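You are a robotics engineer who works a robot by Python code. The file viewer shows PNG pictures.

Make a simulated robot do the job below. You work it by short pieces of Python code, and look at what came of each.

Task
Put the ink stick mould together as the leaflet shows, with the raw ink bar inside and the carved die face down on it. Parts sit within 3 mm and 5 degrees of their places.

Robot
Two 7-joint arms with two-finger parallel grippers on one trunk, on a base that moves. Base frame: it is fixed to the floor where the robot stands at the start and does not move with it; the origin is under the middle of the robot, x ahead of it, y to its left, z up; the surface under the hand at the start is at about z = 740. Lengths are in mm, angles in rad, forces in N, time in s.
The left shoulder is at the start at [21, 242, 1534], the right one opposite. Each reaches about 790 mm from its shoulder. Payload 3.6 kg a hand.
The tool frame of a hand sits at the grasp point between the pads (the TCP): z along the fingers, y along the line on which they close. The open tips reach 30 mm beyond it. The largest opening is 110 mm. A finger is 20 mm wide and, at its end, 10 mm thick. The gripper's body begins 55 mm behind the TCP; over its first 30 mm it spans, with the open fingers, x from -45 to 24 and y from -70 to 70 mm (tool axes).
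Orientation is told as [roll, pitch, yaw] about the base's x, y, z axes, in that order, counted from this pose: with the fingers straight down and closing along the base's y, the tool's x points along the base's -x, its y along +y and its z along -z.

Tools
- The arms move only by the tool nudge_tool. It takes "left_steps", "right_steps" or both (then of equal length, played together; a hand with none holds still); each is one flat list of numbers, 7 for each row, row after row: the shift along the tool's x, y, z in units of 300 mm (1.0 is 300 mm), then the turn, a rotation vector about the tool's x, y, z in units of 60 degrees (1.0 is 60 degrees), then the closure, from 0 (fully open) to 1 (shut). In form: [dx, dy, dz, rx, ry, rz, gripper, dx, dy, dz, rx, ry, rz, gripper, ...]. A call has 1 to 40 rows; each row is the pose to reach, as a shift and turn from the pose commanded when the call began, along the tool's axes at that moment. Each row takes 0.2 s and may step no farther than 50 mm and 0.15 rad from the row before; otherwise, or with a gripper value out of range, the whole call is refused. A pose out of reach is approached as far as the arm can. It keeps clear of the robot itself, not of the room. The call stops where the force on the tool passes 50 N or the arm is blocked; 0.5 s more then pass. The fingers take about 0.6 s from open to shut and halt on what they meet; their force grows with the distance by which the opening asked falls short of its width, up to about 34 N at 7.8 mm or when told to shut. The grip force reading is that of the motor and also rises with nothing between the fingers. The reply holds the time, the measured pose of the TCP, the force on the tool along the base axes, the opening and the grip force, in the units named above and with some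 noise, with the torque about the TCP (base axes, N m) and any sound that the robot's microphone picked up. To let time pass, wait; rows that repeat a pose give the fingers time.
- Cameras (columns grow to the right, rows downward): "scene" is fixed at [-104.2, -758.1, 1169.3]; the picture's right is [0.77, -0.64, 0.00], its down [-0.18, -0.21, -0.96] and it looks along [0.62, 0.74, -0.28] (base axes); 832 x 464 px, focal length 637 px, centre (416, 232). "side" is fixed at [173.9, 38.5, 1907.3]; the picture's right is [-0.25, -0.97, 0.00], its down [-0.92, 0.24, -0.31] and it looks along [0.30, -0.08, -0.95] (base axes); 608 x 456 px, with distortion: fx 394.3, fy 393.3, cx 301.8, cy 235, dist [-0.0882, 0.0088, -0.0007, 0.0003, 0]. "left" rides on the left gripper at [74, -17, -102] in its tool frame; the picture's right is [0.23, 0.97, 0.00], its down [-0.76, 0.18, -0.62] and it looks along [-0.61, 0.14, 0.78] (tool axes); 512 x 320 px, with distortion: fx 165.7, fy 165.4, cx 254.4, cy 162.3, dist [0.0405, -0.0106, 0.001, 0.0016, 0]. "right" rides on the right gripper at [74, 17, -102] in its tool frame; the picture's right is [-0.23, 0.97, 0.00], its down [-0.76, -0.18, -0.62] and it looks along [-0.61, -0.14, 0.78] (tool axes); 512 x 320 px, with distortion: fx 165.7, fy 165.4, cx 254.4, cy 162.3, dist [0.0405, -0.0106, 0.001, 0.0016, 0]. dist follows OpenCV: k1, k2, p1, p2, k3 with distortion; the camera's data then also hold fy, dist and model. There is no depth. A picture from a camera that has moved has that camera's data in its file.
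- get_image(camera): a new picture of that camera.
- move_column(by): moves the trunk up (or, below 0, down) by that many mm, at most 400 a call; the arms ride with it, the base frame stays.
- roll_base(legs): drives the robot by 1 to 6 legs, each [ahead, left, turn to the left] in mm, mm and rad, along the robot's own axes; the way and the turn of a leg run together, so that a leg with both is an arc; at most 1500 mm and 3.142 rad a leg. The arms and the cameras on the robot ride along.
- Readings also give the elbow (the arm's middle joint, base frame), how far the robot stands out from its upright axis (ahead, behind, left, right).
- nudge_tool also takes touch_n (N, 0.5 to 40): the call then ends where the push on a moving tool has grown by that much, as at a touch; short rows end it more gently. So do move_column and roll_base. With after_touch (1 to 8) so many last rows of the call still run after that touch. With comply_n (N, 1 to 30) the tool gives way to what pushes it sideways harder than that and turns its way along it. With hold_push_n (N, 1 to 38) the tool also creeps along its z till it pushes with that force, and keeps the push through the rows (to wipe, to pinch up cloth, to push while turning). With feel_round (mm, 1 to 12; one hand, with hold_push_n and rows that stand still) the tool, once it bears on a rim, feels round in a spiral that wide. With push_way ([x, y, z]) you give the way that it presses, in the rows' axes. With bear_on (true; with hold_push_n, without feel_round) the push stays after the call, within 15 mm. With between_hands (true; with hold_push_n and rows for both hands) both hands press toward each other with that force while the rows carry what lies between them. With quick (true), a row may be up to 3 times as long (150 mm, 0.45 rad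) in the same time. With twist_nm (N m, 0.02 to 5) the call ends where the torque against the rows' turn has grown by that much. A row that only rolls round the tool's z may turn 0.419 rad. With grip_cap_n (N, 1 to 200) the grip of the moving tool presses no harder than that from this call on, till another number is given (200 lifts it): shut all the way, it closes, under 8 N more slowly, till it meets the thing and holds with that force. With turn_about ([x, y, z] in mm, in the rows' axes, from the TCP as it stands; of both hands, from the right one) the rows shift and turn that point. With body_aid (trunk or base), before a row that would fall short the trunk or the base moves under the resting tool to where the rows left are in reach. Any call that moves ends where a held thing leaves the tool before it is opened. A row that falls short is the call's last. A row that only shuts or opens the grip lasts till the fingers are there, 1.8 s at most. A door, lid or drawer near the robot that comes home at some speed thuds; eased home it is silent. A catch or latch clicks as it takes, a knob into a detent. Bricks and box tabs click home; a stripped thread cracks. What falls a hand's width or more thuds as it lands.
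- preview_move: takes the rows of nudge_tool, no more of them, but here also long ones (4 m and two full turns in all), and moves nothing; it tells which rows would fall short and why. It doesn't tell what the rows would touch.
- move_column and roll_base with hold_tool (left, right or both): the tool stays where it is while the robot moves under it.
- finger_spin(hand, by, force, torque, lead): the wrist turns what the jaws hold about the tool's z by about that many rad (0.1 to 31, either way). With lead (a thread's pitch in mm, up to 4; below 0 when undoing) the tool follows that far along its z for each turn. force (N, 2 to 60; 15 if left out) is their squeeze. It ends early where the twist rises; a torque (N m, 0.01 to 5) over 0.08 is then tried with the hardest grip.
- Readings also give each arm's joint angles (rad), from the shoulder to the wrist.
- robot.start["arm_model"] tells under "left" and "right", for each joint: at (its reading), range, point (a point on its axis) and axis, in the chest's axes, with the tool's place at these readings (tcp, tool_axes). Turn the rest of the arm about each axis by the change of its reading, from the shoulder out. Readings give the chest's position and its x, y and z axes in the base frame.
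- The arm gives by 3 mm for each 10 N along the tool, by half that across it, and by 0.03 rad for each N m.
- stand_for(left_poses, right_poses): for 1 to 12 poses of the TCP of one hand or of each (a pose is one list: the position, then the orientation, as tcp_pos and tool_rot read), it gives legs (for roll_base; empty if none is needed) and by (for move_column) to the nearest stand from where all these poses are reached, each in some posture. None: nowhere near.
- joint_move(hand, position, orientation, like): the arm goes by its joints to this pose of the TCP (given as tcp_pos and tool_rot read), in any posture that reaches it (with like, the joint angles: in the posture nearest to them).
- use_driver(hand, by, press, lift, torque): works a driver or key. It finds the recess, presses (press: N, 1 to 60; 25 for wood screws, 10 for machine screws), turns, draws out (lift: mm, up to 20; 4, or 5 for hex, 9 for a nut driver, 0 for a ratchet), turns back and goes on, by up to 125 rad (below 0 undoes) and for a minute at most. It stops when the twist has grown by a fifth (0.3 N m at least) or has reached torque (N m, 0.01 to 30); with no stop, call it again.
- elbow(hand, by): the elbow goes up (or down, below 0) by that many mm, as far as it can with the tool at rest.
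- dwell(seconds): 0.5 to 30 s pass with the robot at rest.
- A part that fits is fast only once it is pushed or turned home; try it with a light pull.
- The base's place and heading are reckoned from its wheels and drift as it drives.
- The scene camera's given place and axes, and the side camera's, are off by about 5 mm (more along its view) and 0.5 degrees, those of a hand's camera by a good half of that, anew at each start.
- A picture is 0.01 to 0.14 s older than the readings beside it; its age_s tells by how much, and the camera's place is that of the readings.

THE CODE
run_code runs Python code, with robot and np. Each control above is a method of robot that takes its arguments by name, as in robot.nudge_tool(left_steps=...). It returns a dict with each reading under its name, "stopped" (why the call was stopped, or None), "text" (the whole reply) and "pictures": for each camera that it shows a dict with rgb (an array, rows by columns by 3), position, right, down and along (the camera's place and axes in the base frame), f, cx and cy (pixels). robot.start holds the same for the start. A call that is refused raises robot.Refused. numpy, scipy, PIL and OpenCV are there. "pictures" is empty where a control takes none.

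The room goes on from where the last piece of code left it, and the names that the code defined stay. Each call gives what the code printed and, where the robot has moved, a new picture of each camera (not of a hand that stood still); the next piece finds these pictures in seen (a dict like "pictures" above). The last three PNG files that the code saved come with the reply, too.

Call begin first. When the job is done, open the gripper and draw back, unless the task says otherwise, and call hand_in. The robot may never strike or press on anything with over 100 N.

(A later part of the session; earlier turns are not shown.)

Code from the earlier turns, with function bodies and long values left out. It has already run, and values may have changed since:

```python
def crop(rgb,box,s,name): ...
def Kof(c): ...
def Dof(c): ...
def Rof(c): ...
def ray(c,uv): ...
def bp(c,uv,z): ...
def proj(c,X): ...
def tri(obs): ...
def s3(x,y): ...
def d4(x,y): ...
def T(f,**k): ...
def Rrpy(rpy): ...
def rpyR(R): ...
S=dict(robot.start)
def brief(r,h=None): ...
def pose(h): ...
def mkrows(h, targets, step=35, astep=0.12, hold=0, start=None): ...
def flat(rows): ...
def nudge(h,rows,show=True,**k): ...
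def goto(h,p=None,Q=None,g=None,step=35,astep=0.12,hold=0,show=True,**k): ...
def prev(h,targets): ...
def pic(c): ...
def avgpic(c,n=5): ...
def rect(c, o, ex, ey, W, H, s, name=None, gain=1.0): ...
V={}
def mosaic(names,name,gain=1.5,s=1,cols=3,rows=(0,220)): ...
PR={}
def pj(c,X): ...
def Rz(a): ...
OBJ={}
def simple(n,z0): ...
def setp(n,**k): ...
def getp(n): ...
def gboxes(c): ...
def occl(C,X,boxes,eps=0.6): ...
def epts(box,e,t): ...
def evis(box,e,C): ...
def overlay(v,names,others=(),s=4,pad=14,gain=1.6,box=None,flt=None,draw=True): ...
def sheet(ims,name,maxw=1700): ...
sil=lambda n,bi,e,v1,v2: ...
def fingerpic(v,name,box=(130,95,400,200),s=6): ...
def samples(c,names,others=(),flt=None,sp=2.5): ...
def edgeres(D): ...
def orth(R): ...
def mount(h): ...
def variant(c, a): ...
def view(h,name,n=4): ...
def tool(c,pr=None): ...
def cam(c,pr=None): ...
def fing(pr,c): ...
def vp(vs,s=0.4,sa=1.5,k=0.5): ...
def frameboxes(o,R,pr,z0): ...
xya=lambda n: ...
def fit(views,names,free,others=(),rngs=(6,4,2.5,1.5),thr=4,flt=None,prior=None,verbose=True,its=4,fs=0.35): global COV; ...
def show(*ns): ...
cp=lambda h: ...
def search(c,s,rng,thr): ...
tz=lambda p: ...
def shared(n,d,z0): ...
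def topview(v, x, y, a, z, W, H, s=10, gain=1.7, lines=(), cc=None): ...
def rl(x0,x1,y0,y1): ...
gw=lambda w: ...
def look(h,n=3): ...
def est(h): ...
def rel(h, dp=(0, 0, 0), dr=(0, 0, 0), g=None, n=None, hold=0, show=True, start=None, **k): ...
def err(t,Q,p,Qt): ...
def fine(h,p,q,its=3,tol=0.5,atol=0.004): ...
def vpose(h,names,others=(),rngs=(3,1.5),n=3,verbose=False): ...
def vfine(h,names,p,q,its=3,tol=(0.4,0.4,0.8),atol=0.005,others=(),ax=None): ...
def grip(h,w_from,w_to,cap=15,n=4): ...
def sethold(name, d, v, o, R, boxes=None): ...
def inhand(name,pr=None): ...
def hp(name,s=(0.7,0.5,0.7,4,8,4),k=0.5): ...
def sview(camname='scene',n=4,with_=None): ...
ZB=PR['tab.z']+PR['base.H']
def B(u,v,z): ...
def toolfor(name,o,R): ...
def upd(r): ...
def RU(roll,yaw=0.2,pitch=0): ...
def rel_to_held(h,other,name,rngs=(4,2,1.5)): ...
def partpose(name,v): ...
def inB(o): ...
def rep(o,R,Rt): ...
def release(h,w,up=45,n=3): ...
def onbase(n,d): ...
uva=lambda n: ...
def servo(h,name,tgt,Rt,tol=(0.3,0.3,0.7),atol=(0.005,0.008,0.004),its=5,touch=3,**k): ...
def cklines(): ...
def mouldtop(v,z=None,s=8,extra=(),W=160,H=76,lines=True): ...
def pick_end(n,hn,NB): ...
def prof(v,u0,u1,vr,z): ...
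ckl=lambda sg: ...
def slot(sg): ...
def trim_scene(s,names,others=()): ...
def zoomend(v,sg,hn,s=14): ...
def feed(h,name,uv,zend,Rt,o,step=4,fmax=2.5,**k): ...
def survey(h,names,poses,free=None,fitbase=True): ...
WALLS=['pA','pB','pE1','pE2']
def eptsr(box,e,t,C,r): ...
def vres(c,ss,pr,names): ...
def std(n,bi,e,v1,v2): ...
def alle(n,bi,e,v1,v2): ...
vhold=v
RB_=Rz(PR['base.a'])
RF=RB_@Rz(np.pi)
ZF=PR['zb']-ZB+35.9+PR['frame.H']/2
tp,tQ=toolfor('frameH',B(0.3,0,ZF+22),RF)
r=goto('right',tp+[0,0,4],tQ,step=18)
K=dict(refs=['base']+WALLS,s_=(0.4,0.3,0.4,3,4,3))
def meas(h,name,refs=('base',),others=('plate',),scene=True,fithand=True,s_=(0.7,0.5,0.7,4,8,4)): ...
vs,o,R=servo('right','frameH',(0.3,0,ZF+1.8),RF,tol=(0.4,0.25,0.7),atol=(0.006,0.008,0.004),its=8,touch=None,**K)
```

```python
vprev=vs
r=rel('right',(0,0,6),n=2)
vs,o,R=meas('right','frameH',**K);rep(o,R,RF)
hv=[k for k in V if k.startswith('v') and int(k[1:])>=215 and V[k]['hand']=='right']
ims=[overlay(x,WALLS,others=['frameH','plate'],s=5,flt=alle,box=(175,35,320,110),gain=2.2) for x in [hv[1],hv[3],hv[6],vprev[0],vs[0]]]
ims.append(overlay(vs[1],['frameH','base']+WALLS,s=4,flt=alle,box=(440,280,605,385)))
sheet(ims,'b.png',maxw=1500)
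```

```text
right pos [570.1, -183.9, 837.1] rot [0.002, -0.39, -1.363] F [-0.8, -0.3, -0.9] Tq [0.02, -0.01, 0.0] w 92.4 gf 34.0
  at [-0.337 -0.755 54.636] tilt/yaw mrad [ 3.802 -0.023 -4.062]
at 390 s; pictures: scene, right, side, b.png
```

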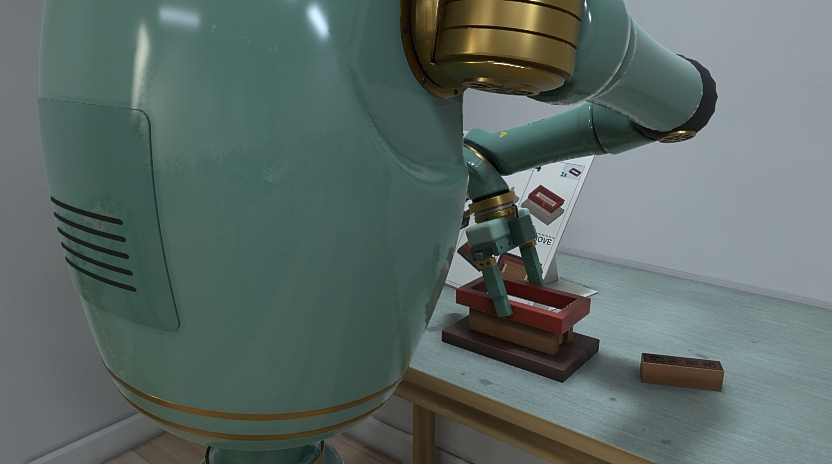

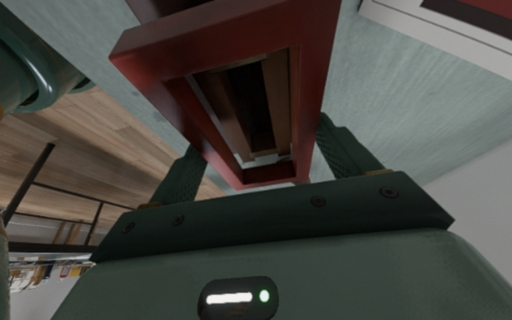

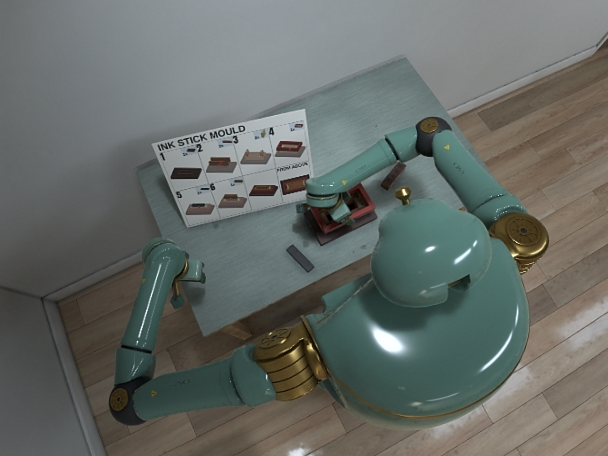

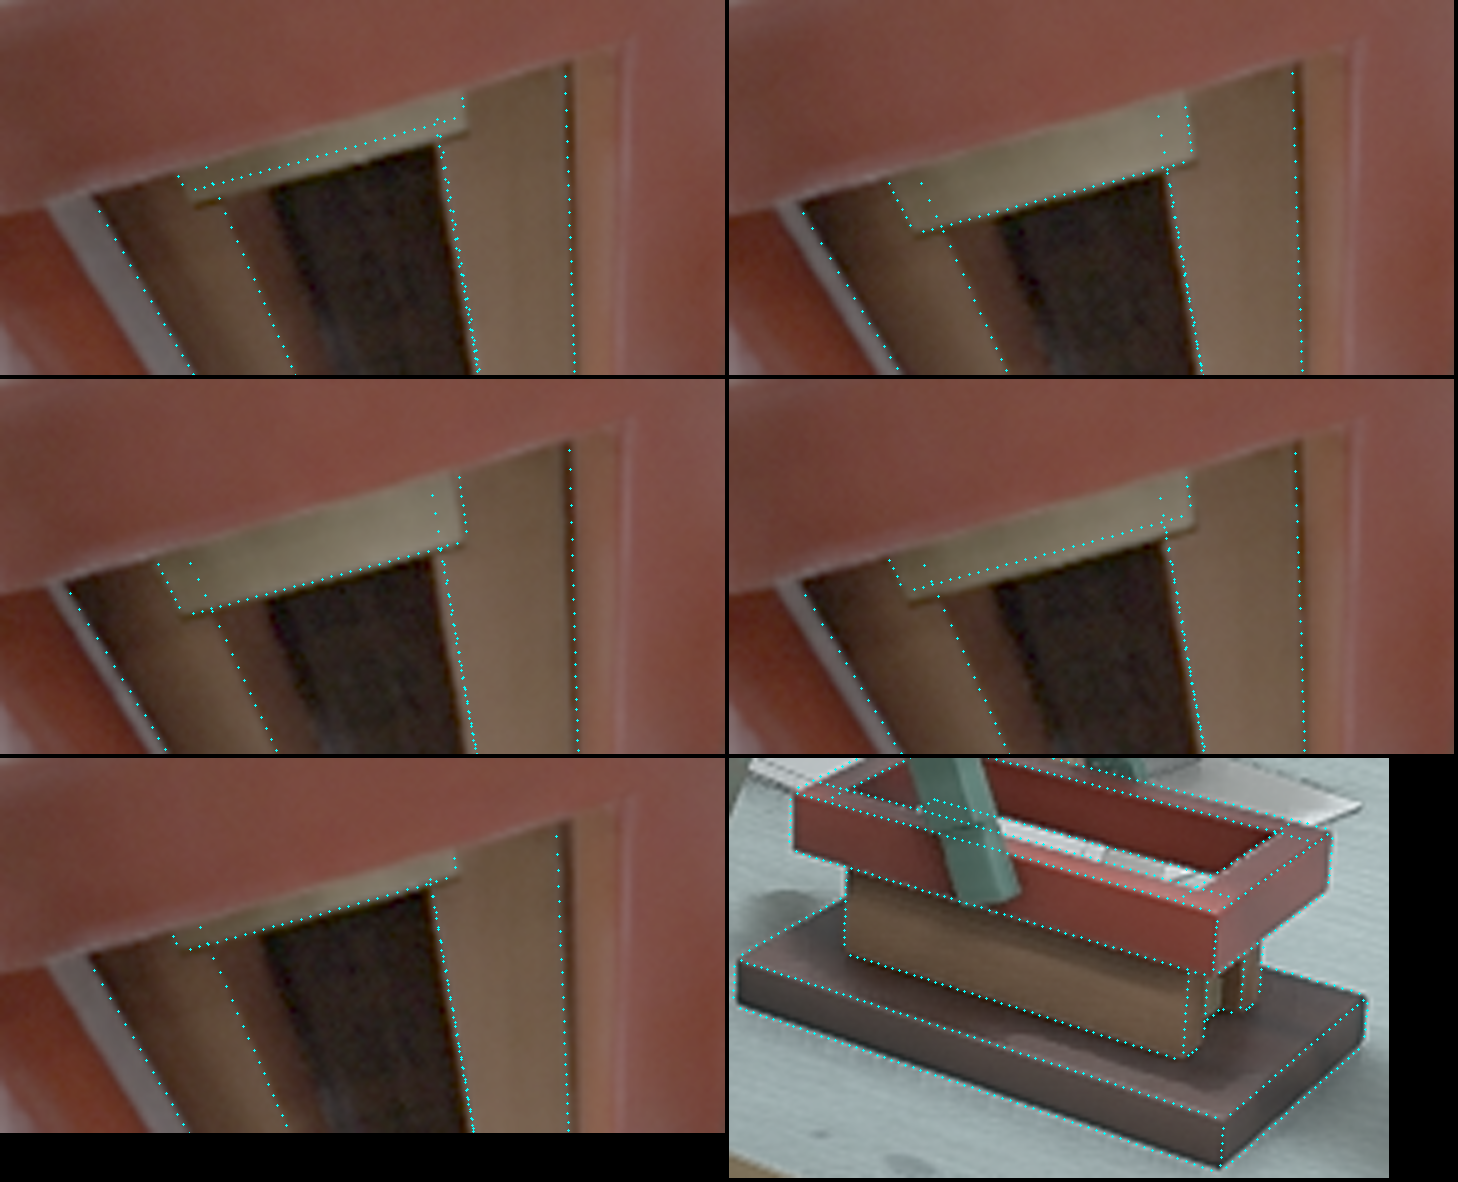

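```python
def edgeres(D):
    for c,ss in D:
        cc=cam(c)
        print(c['name'],[(s['n'][-3:]+str(s['bi']),''.join(map(str,s['e'])),len(s['t']),round(float(np.median(vres(c,[s],PR,[s['n']]))),2)) for s in ss if len(s['t'])>2])
keep=dict(PR)
for vh in [hv[1],vprev[0],vs[0]]:
    sn='s%d'%(int(vh[1:])+1)
    for j in range(6): PR[f'{vh}.p{j}']=0.
    print('==',vh,'readings');rep(*partpose('frameH',vh),RF)
    D=fit([vh],['base']+WALLS,[],others=['frameH','plate'],rngs=(5,4,3,2,1.5),thr=3,flt=std,prior=vp([vh],3,3),verbose=False)
    print('hand only');rep(*partpose('frameH',vh),RF);edgeres(D);show(vh)
    for j in range(6): PR[f'{vh}.p{j}']=0.
    D=fit([sn],['base','frameH']+WALLS,[],others=['plate'],rngs=(2.5,1.5),thr=4,flt=std,prior={**vp([vh],3,3),**{f'scene.c{j}':(PR[f'scene.c{j}'],1.0) for j in(3,4)}},verbose=False)
    print('(scene only: note the view params are skipped unless shared)');rep(*partpose('frameH',vh),RF);edgeres(D)
PR.update(keep)
```

```text
== v217 readings
  at [-2.414 -1.089 53.977] tilt/yaw mrad [-2.479  1.634 -4.71 ]
hand only
  at [-0.951  1.388 55.402] tilt/yaw mrad [-4.102 -0.675 -3.461]
v217 [('ase0', '001', 4, -0.08), ('ase0', '101', 5, -0.0), ('pA0', '001', 4, 0.1), ('pA0', '101', 46, 0.03), ('pB0', '001', 5, 0.13), ('pB0', '100', 32, 0.29), ('pB0', '111', 45, -0.14), ('pE10', '011', 3, 0.73), ('pE10', '111', 22, -0.02), ('pE20', '111', 11, 0.01)]
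v217 {'p0': (0.8421, 0.157), 'p1': (2.7524, 0.182), 'p2': (1.4095, 0.249), 'p3': (-1.1101, 1.88), 'p4': (-2.5929, 2.144), 'p5': (1.2532, 1.622)}
(scene only: note the view params are skipped unless shared)
  at [-2.414 -1.089 53.977] tilt/yaw mrad [-2.479  1.634 -4.71 ]
s218 [('ase0', '000', 19, -0.17), ('ase0', '011', 12, -0.5), ('ase0', '100', 51, 0.15), ('ase0', '111', 10, 0.31), ('ase0', '201', 4, -0.34), ('ase0', '210', 4, -0.08), ('meH0', '101', 37, 0.68), ('meH0', '110', 25, 0.61), ('meH0', '201', 6, 1.12), ('meH1', '101', 39, 0.69), ('meH1', '110', 43, 0.35), ('meH1', '210', 5, 0.13), ('meH2', '001', 12, -0.64), ('meH3', '001', 12, -1.56), ('meH3', '010', 14, 0.45), ('pA0', '100', 35, 0.23), ('pA0', '201', 7, 0.04), ('pA0', '210', 6, 0.25), ('pB0', '111', 26, -0.2), ('pB0', '210', 6, 0.29)]
== v235 readings
  at [-1.625 -2.485 49.297] tilt/yaw mrad [ 4.665  0.537 -5.098]
hand only
  at [-0.468 -0.351 48.994] tilt/yaw mrad [ 3.429 -1.432 -4.476]
v235 [('ase0', '101', 5, 0.0), ('pA0', '001', 4, 0.45), ('pA0', '101', 48, 0.03), ('pB0', '001', 5, 0.23), ('pB0', '100', 32, 0.54), ('pB0', '111', 50, -0.68), ('pE10', '001', 4, 0.03), ('pE10', '011', 4, 0.24), ('pE10', '111', 23, -0.04), ('pE20', '111', 12, -0.08)]
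v235 {'p0': (0.6292, 0.133), 'p1': (2.3462, 0.176), 'p2': (-0.3148, 0.227), 'p3': (-0.8034, 1.958), 'p4': (-2.1828, 2.104), 'p5': (0.6174, 1.49)}
(scene only: note the view params are skipped unless shared)
  at [-1.625 -2.485 49.297] tilt/yaw mrad [ 4.665  0.537 -5.098]
s236 [('ase0', '000', 19, -0.05), ('ase0', '011', 12, -0.3), ('ase0', '100', 51, -0.09), ('ase0', '111', 10, 0.08), ('ase0', '201', 4, -0.42), ('ase0', '210', 4, -0.17), ('meH0', '101', 39, -0.1), ('meH0', '110', 25, 0.09), ('meH0', '201', 6, 0.97), ('meH1', '101', 38, 0.1), ('meH1', '110', 44, -0.54), ('meH1', '210', 5, -0.02), ('meH2', '001', 12, 0.04), ('meH3', '001', 11, -0.79), ('meH3', '010', 14, -0.56), ('pA0', '100', 35, -0.0), ('pA0', '201', 7, -0.03), ('pA0', '210', 5, 0.1), ('pB0', '111', 25, 0.5), ('pB0', '210', 4, 0.06)]
== v237 readings
  at [-0.981 -1.045 54.15 ] tilt/yaw mrad [ 4.741  1.27  -5.141]
hand only
  at [-0.341 -0.705 54.696] tilt/yaw mrad [ 3.663 -1.078 -3.356]
v237 [('ase0', '001', 3, 0.01), ('ase0', '101', 5, -0.01), ('pA0', '001', 4, 0.05), ('pA0', '101', 47, 0.04), ('pB0', '001', 5, 0.09), ('pB0', '100', 33, 0.36), ('pB0', '111', 44, -0.12), ('pE10', '111', 22, -0.03), ('pE20', '111', 11, 0.01)]
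v237 {'p0': (0.4796, 0.159), 'p1': (0.4759, 0.172), 'p2': (0.5358, 0.246), 'p3': (-0.5688, 1.961), 'p4': (-2.5243, 2.199), 'p5': (1.7803, 1.645)}
(scene only: note the view params are skipped unless shared)
  at [-0.981 -1.045 54.15 ] tilt/yaw mrad [ 4.741  1.27  -5.141]
s238 [('ase0', '000', 19, 0.06), ('ase0', '011', 12, -0.23), ('ase0', '100', 51, -0.07), ('ase0', '111', 10, 0.1), ('ase0', '201', 4, -0.31), ('ase0', '210', 4, -0.04), ('meH0', '101', 37, 0.14), ('meH0', '110', 25, 0.1), ('meH0', '201', 6, -0.07), ('meH1', '101', 39, 0.15), ('meH1', '110', 44, -0.22), ('meH1', '210', 5, -0.48), ('meH2', '001', 12, 0.29), ('meH3', '001', 13, -0.39), ('meH3', '010', 14, -0.03), ('pA0', '100', 35, 0.02), ('pA0', '201', 8, 0.1), ('pA0', '210', 7, 0.39), ('pB0', '111', 7, 0.06), ('pB0', '210', 6, 0.38)]
at 390 s; pictures: none, as the robot has not moved
```

```python
def fit(views,names,free,others=(),rngs=(6,4,2.5,1.5),thr=4,flt=None,prior=None,verbose=True,its=4,fs=0.35):
    prior=prior or {};free=list(dict.fromkeys(list(free)+list(prior)))
    for rng in rngs:
        D=[(V[v],[x for x in(search(V[v],s,rng,thr) for s in samples(V[v],names,others,flt)) if len(x['t'])]) for v in views]
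        D=[d for d in D if d[1]]
        for it in range(its):
            A=np.zeros((len(free),)*2);b=np.zeros(len(free));R_=[]
            for c,ss in D:
                r0=vres(c,ss,PR,names);J=np.zeros((len(r0),len(free)));R_.append(r0)
                for i,k in enumerate(free):
                    pre=k.split('.')[0]
                    if pre in V and pre!=c['name'] and pre!=c.get('with'): continue
                    if pre in('left','right','scene','side') and pre!=c['hand']: continue
                    old=PR[k];PR[k]=old+1e-4;J[:,i]=(vres(c,ss,PR,names)-r0)/1e-4;PR[k]=old
                w=1/(1+(r0/(fs*max(1,rng/2)**1.5))**2)
                w=w*np.concatenate([np.full(len(s['t']),min(1,12/len(s['t']))) for s in ss])
                A+=J.T@(w[:,None]*J);b+=J.T@(w*r0)
            for i,k in enumerate(free):
                if k in prior: m,sg=prior[k];A[i,i]+=1/sg**2;b[i]+=(PR[k]-m)/sg**2
                A[i,i]+=1e-3
            dx=np.linalg.solve(A,-b)
            for k,d in zip(free,dx): PR[k]+=float(d)
    global COV;COV=dict(zip(free,np.sqrt(np.diag(np.linalg.inv(A)))*0.5))
    if verbose: print('resid',{c['name']:(len(o),round(float(np.median(np.abs(o))),2)) for (c,_),o in zip(D,R_)})
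    return D
def meas(h,name,refs=('base',),others=('plate',),scene=True,fithand=True,s_=(0.7,0.5,0.7,4,8,4)):
    global DL
    v=look(h);vs=[v]
    pri=vp([v],1.5,2.5)
    if scene:
        vs.append(sview(with_=v,n=4));pri.update({f'scene.c{j}':(PR[f'scene.c{j}'],1.0) for j in(3,4)})
    fit(vs,list(refs)+[name],[],others=others,rngs=(5,3.5,2.5),thr=3.5,flt=std,prior=pri,verbose=False,its=2)
    if fithand: pri.update(hp(name,s_))
    DL=fit(vs,list(refs)+[name],[],others=others,rngs=(2,1.5),thr=3.5,flt=std,prior=pri,verbose=False,its=3)
    o,R=partpose(name,v)
    return vs,o,R
for k in('x','y','z','rx','ry','rz'): PR['frameH.'+k]=0.
fit([vhold],['frameH'],[],rngs=(2,1.5),thr=4,flt=std,prior=hp('frameH'))
vs,o,R=servo('right','frameH',(0.3,0,ZF+1.8),RF,tol=(0.4,0.25,0.7),atol=(0.007,0.008,0.005),its=8,touch=None,**K)
print(ZF,S['right_mean force']);show(vs[0],'frameH');edgeres(DL)
sheet([overlay(vs[0],['frameH','base']+WALLS,others=['plate'],s=4,flt=alle),overlay(vs[1],['frameH','base']+WALLS,s=5,flt=alle)],'b.png',maxw=2000)
```

```text
resid {'v211': (284, 0.1)}
  at [-0.379 -1.099 54.247] tilt/yaw mrad [ 1.861 -0.233 -1.757]
  at [ 0.176 -2.09  50.071] tilt/yaw mrad [ 2.172  0.486 -1.757]
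  at [ 0.017  0.753 48.717] tilt/yaw mrad [ 2.376 -0.148 -2.427]
  at [-0.281  0.077 49.824] tilt/yaw mrad [ 1.472  0.346 -2.376]
  at [ 0.95   0.849 49.932] tilt/yaw mrad [ 0.871  1.95  -2.615]
  at [ 0.652  0.186 49.007] tilt/yaw mrad [ 1.891  1.11  -1.709]
47.685603563713954 [0.26, 0.16, -1.93]
v249 {'p0': (-0.2191, 0.108), 'p1': (1.117, 0.114), 'p2': (0.2155, 0.129), 'p3': (-1.9206, 1.49), 'p4': (-0.2508, 1.698), 'p5': (1.5554, 1.39)}
frameH {'x': (0.2128, 0.049), 'y': (-0.1793, 0.071), 'z': (-0.2871, 0.098), 'rx': (1.3339, 2.053), 'ry': (-2.0429, 1.195), 'rz': (1.2313, 1.302)}
v249 [('ase0', '101', 5, -0.05), ('pA0', '001', 4, -1.51), ('pA0', '101', 48, -0.22), ('pB0', '001', 5, -1.24), ('pB0', '101', 44, 0.6), ('pB0', '111', 44, 0.13), ('pE10', '001', 4, 0.16), ('pE10', '011', 5, 0.09), ('pE10', '111', 23, -0.16), ('pE20', '111', 12, 0.19), ('meH0', '101', 47, 0.09), ('meH0', '110', 58, -0.11), ('meH1', '100', 54, -0.09), ('meH1', '111', 48, -0.38), ('meH1', '210', 11, 0.11), ('meH2', '000', 37, -0.64), ('meH2', '011', 45, 0.01), ('meH3', '000', 21, 0.05)]
s250 [('ase0', '000', 19, 0.12), ('ase0', '011', 12, -0.14), ('ase0', '100', 51, -0.19), ('ase0', '111', 10, -0.01), ('ase0', '201', 4, -0.33), ('ase0', '210', 4, -0.06), ('pA0', '100', 35, -0.09), ('pA0', '201', 7, 0.04), ('pA0', '210', 5, 0.21), ('pB0', '111', 26, 0.31), ('pB0', '210', 5, 0.3), ('meH0', '101', 40, -0.03), ('meH0', '110', 23, 0.03), ('meH0', '201', 6, 0.13), ('meH1', '101', 39, 0.1), ('meH1', '110', 42, -0.55), ('meH1', '210', 5, -0.41), ('meH2', '001', 12, 0.18), ('meH3', '001', 13, -0.24), ('meH3', '010', 14, 0.11)]
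at 395 s; pictures: scene, right, side, b.png
```

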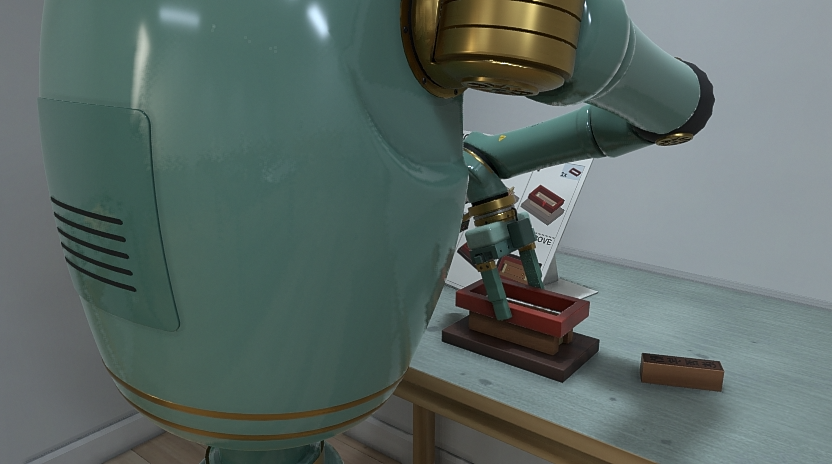

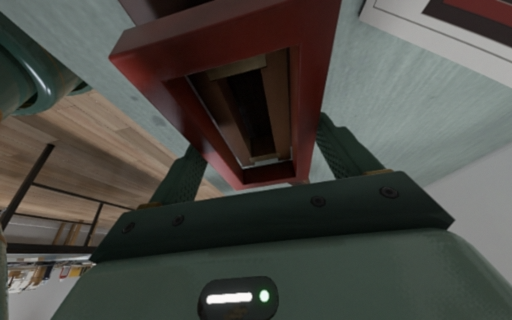

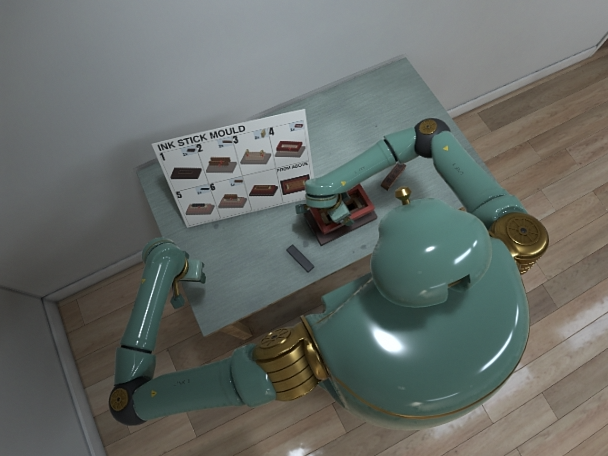

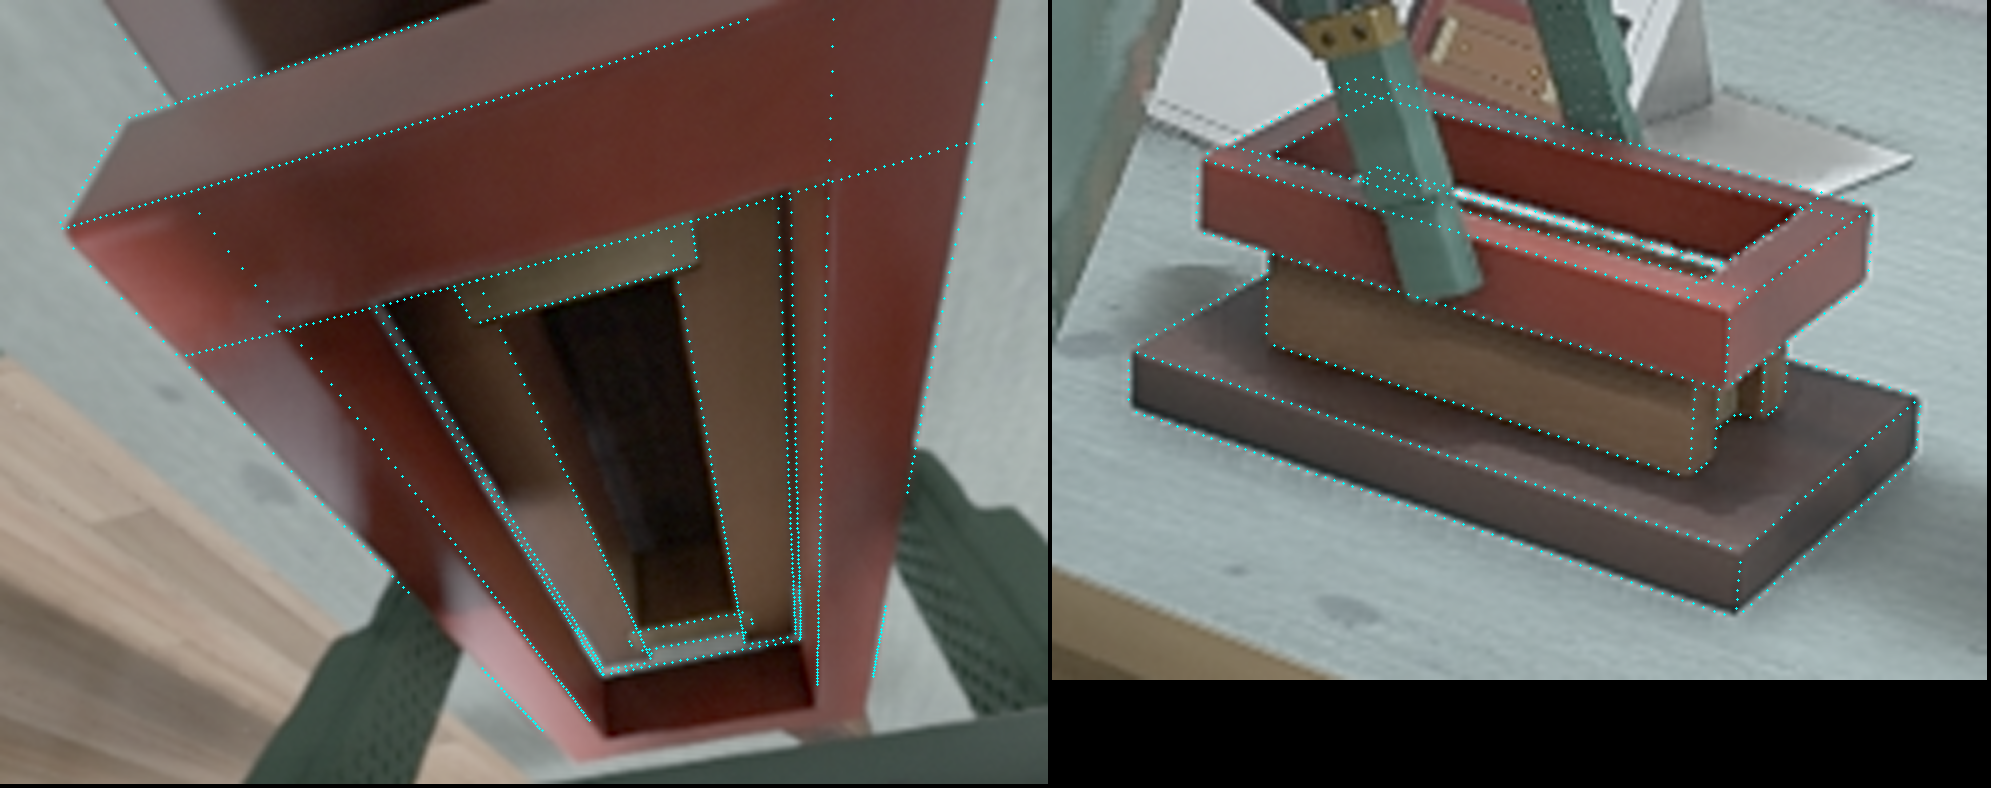

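```python
r=rel('right',RB_@[-0.2,0,-3.5],n=3)
vs,o,R=meas('right','frameH',**K);rep(o,R,RF);F=np.array(S['right_mean force']);print(F,'depth',ZF-inB(o)[2])
sheet([overlay(vs[0],['frameH','base']+WALLS,others=['plate'],s=4,flt=alle),overlay(vs[1],['frameH','base']+WALLS,s=5,flt=alle)],'b.png',maxw=2000)
```

```text
right pos [572.3, -182.4, 827.7] rot [0.004, -0.392, -1.363] F [0.3, -0.6, -0.9] Tq [-0.01, -0.01, 0.05] w 92.4 gf 34.2
  at [ 0.309  0.603 44.914] tilt/yaw mrad [ 3.709 -0.341 -0.093]
[ 0.24  0.07 -1.2 ] depth 2.771887971564894
at 396 s; pictures: scene, right, side, b.png
```

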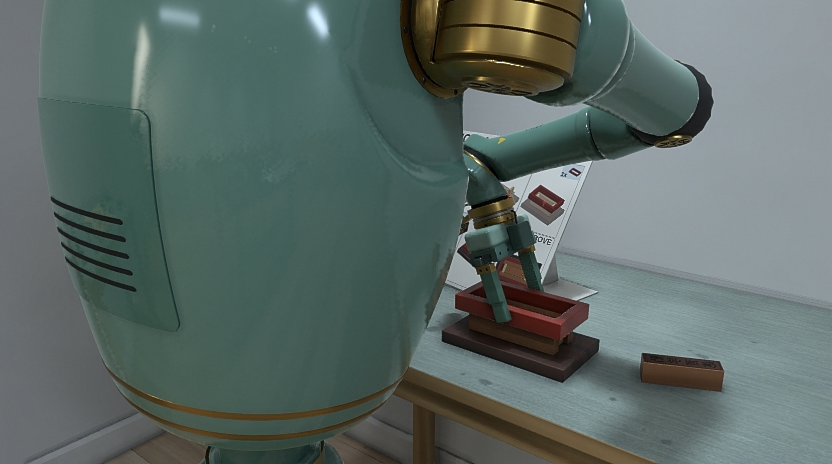

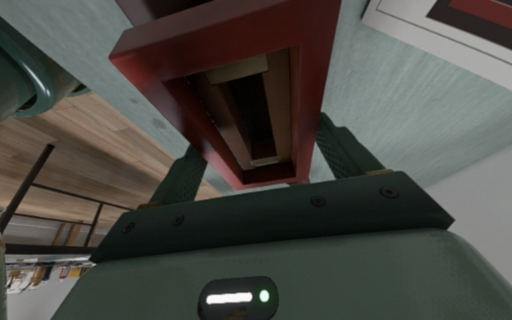

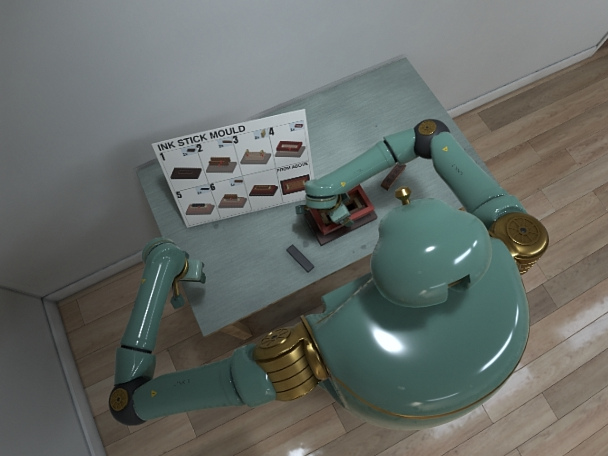

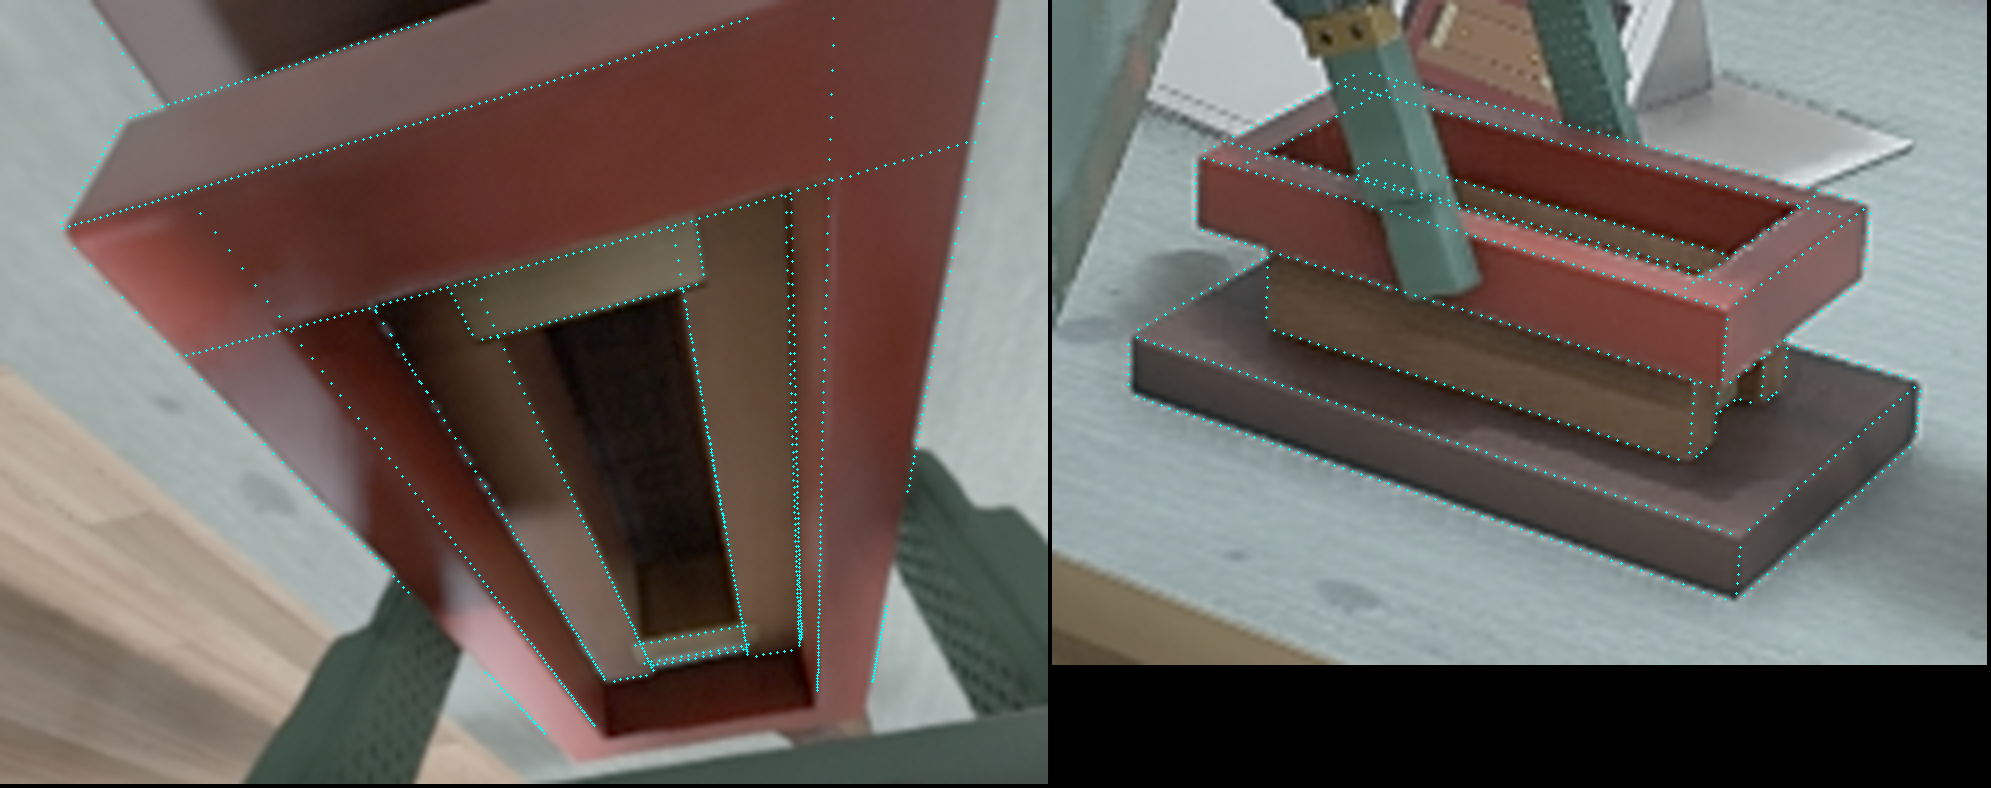

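```python
ZFB=PR['zb']-ZB+PR['frame.H']/2
vs,o,R=feed('right','frameH',(0.3,0.15),ZFB+0.2,RF,o,step=4,fmax=4.5,**K);rep(o,R,RF);print(ZFB)
sheet([overlay(vs[0],['frameH','base']+WALLS,others=['plate'],s=4,flt=alle),overlay(vs[1],['frameH','base']+WALLS,s=5,flt=alle)],'b.png',maxw=2000)
```

```text
[ 0.468  0.02  41.983] F [-0.11  0.06 -1.55]
[ 0.415  0.603 37.256] F [ 0.07 -0.03 -1.61]
[ 0.19  -0.469 32.755] F [-0.49  0.17 -1.92]
[ 1.048 -0.207 30.348] F [ 0.11  0.11 -1.53]
[ 0.701 -0.107 25.403] F [-0.19  0.17 -1.94]
[ 0.264  0.033 21.702] F [ 0.22  0.02 -1.4 ]
[-0.392  0.922 16.54 ] F [ 0.85  0.33 -1.36]
[ 0.124 -0.423 13.775] F [-0.03 -0.25 -1.74]
[ 0.387  0.313 12.195] F [ 0.09 -0.55 -0.71]
  at [ 0.387  0.313 12.195] tilt/yaw mrad [ 1.561  0.806 -1.878]
11.78560356371396
at 408 s; pictures: scene, right, side, b.png
```

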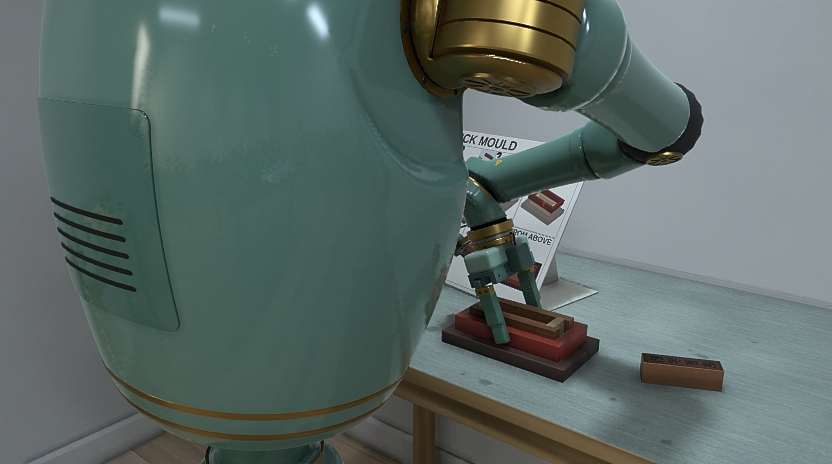

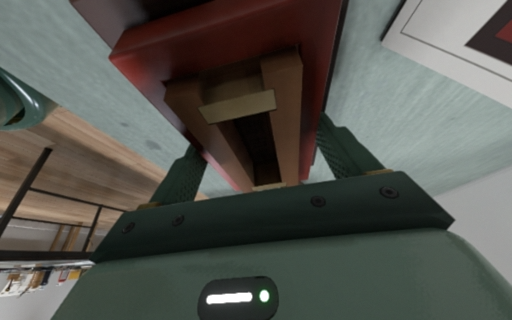

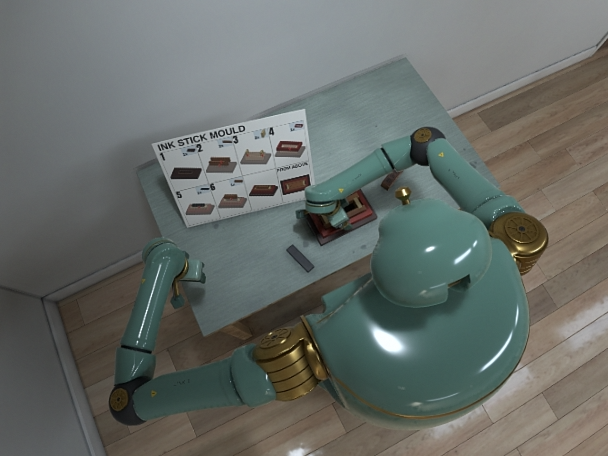

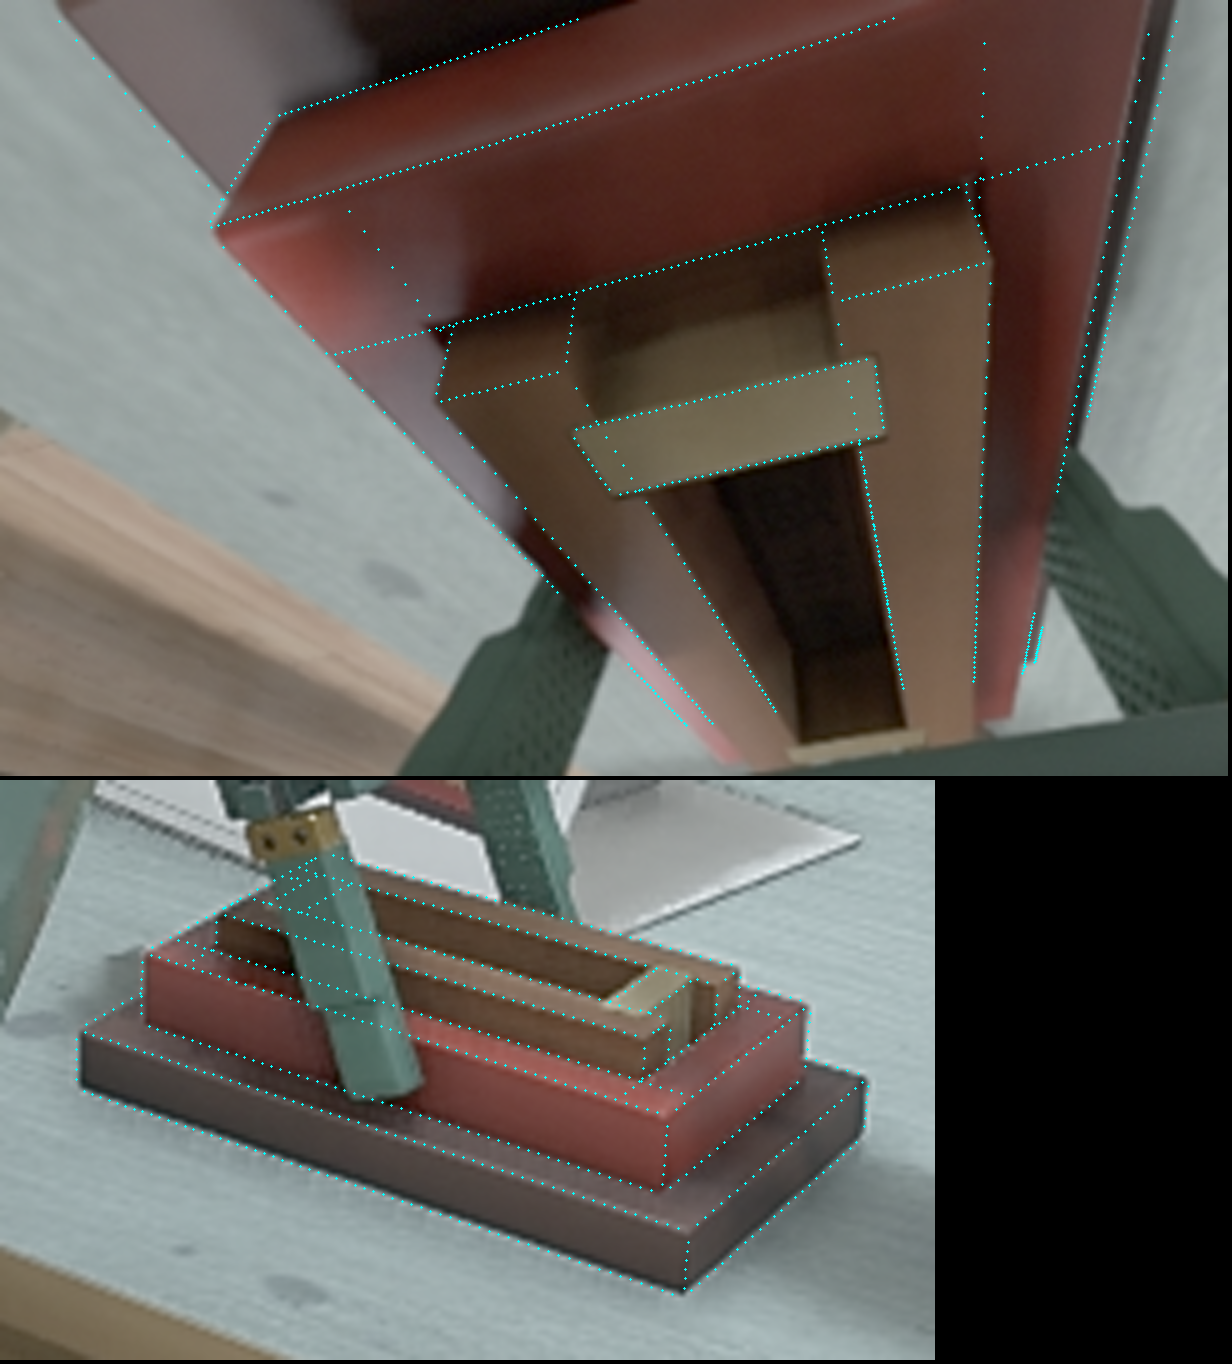

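```python
release('right',108,up=70,n=5)
setp('frameP',u=0.4,v=0.3,a=0,z=0)
def fP(pr,c=None):
    Rb=Rz(pr['base.a']);o=np.array([pr['base.x'],pr['base.y'],pr['zb']])+Rb@[pr['frameP.u'],pr['frameP.v'],pr['frameP.z']]
    return frameboxes(o,Rb@Rz(pr['frameP.a']),pr,0)
OBJ['frameP']=fP
MOULD=WALLS+['frameP']
def survey(h,names,poses,free=None,fitbase=True,others=('plate',)):
    vs=[]
    for p,q,g in poses:
        goto(h,p,q,g,show=False);vs.append(look(h))
    fr=[k for n in (names if free is None else free) for k in uva(n)]
    fit(vs,['base']+names,[],others=others,rngs=(4,3),thr=4,flt=std,prior=vp(vs,1.2,2),verbose=False,its=2)
    pri={**vp(vs,0.8,1.8),**{k:(PR[k],(0.04 if k.endswith('.a') else 3)) for k in fr}}
    fit(vs,['base']+names,xya('base') if fitbase else [],others=others,rngs=(2.5,1.5),thr=4,flt=std,prior=pri);show(*names,'base')
    return vs
QM=RU(0,PR['base.a']-np.pi/2)
MV=survey('right',MOULD,[(B(48,-15,92),RU(0,0.21),0),(B(20,10,92),RU(0,0.21),0),(B(-15,0,92),QM,0)])
sheet([mouldtop(MV[0],W=180,H=100),overlay(MV[2],MOULD,others=['plate'],s=3,flt=alle)],'b.png')
```

```text
right pos [571.2, -182.2, 794.2] rot [0.004, -0.394, -1.363] F [0.2, -0.3, -1.0] Tq [0.01, 0.03, -0.01] w 108.2 gf 0.0
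right pos [571.1, -183.9, 862.2] rot [0.004, -0.394, -1.363] F [0.3, 0.7, -0.8] Tq [0.0, -0.03, -0.02] w 108.2 gf 0.1
resid {'v271': (637, 0.22), 'v272': (539, 0.24), 'v273': (531, 0.22)}
pA {'u': (-22.42, 0.109), 'v': (-0.0399, 0.132), 'a': (-0.0018, 0.002), 'z': (0.0,)}
pB {'u': (22.95, 0.116), 'v': (-0.1143, 0.143), 'a': (-0.0005, 0.002), 'z': (0.0,)}
pE1 {'u': (0.1085, 0.16), 'v': (56.69, 0.128), 'a': (-1.5646, 0.006), 'z': (0.0,)}
pE2 {'u': (-0.3068, 0.202), 'v': (-56.83, 0.156), 'a': (-1.5764, 0.01), 'z': (0.0,)}
frameP {'u': (0.0229, 0.106), 'v': (-0.5018, 0.125), 'a': (0.0015, 0.002), 'z': (0.0,)}
base {'x': (573.78, 0.478), 'y': (-190.61, 0.489), 'a': (0.2104, 0.002), 'W': (119.53,), 'L': (199.58,), 'H': (19.53,), 'r': (1.2616,)}
at 421 s; pictures: scene, right, side, b.png
```

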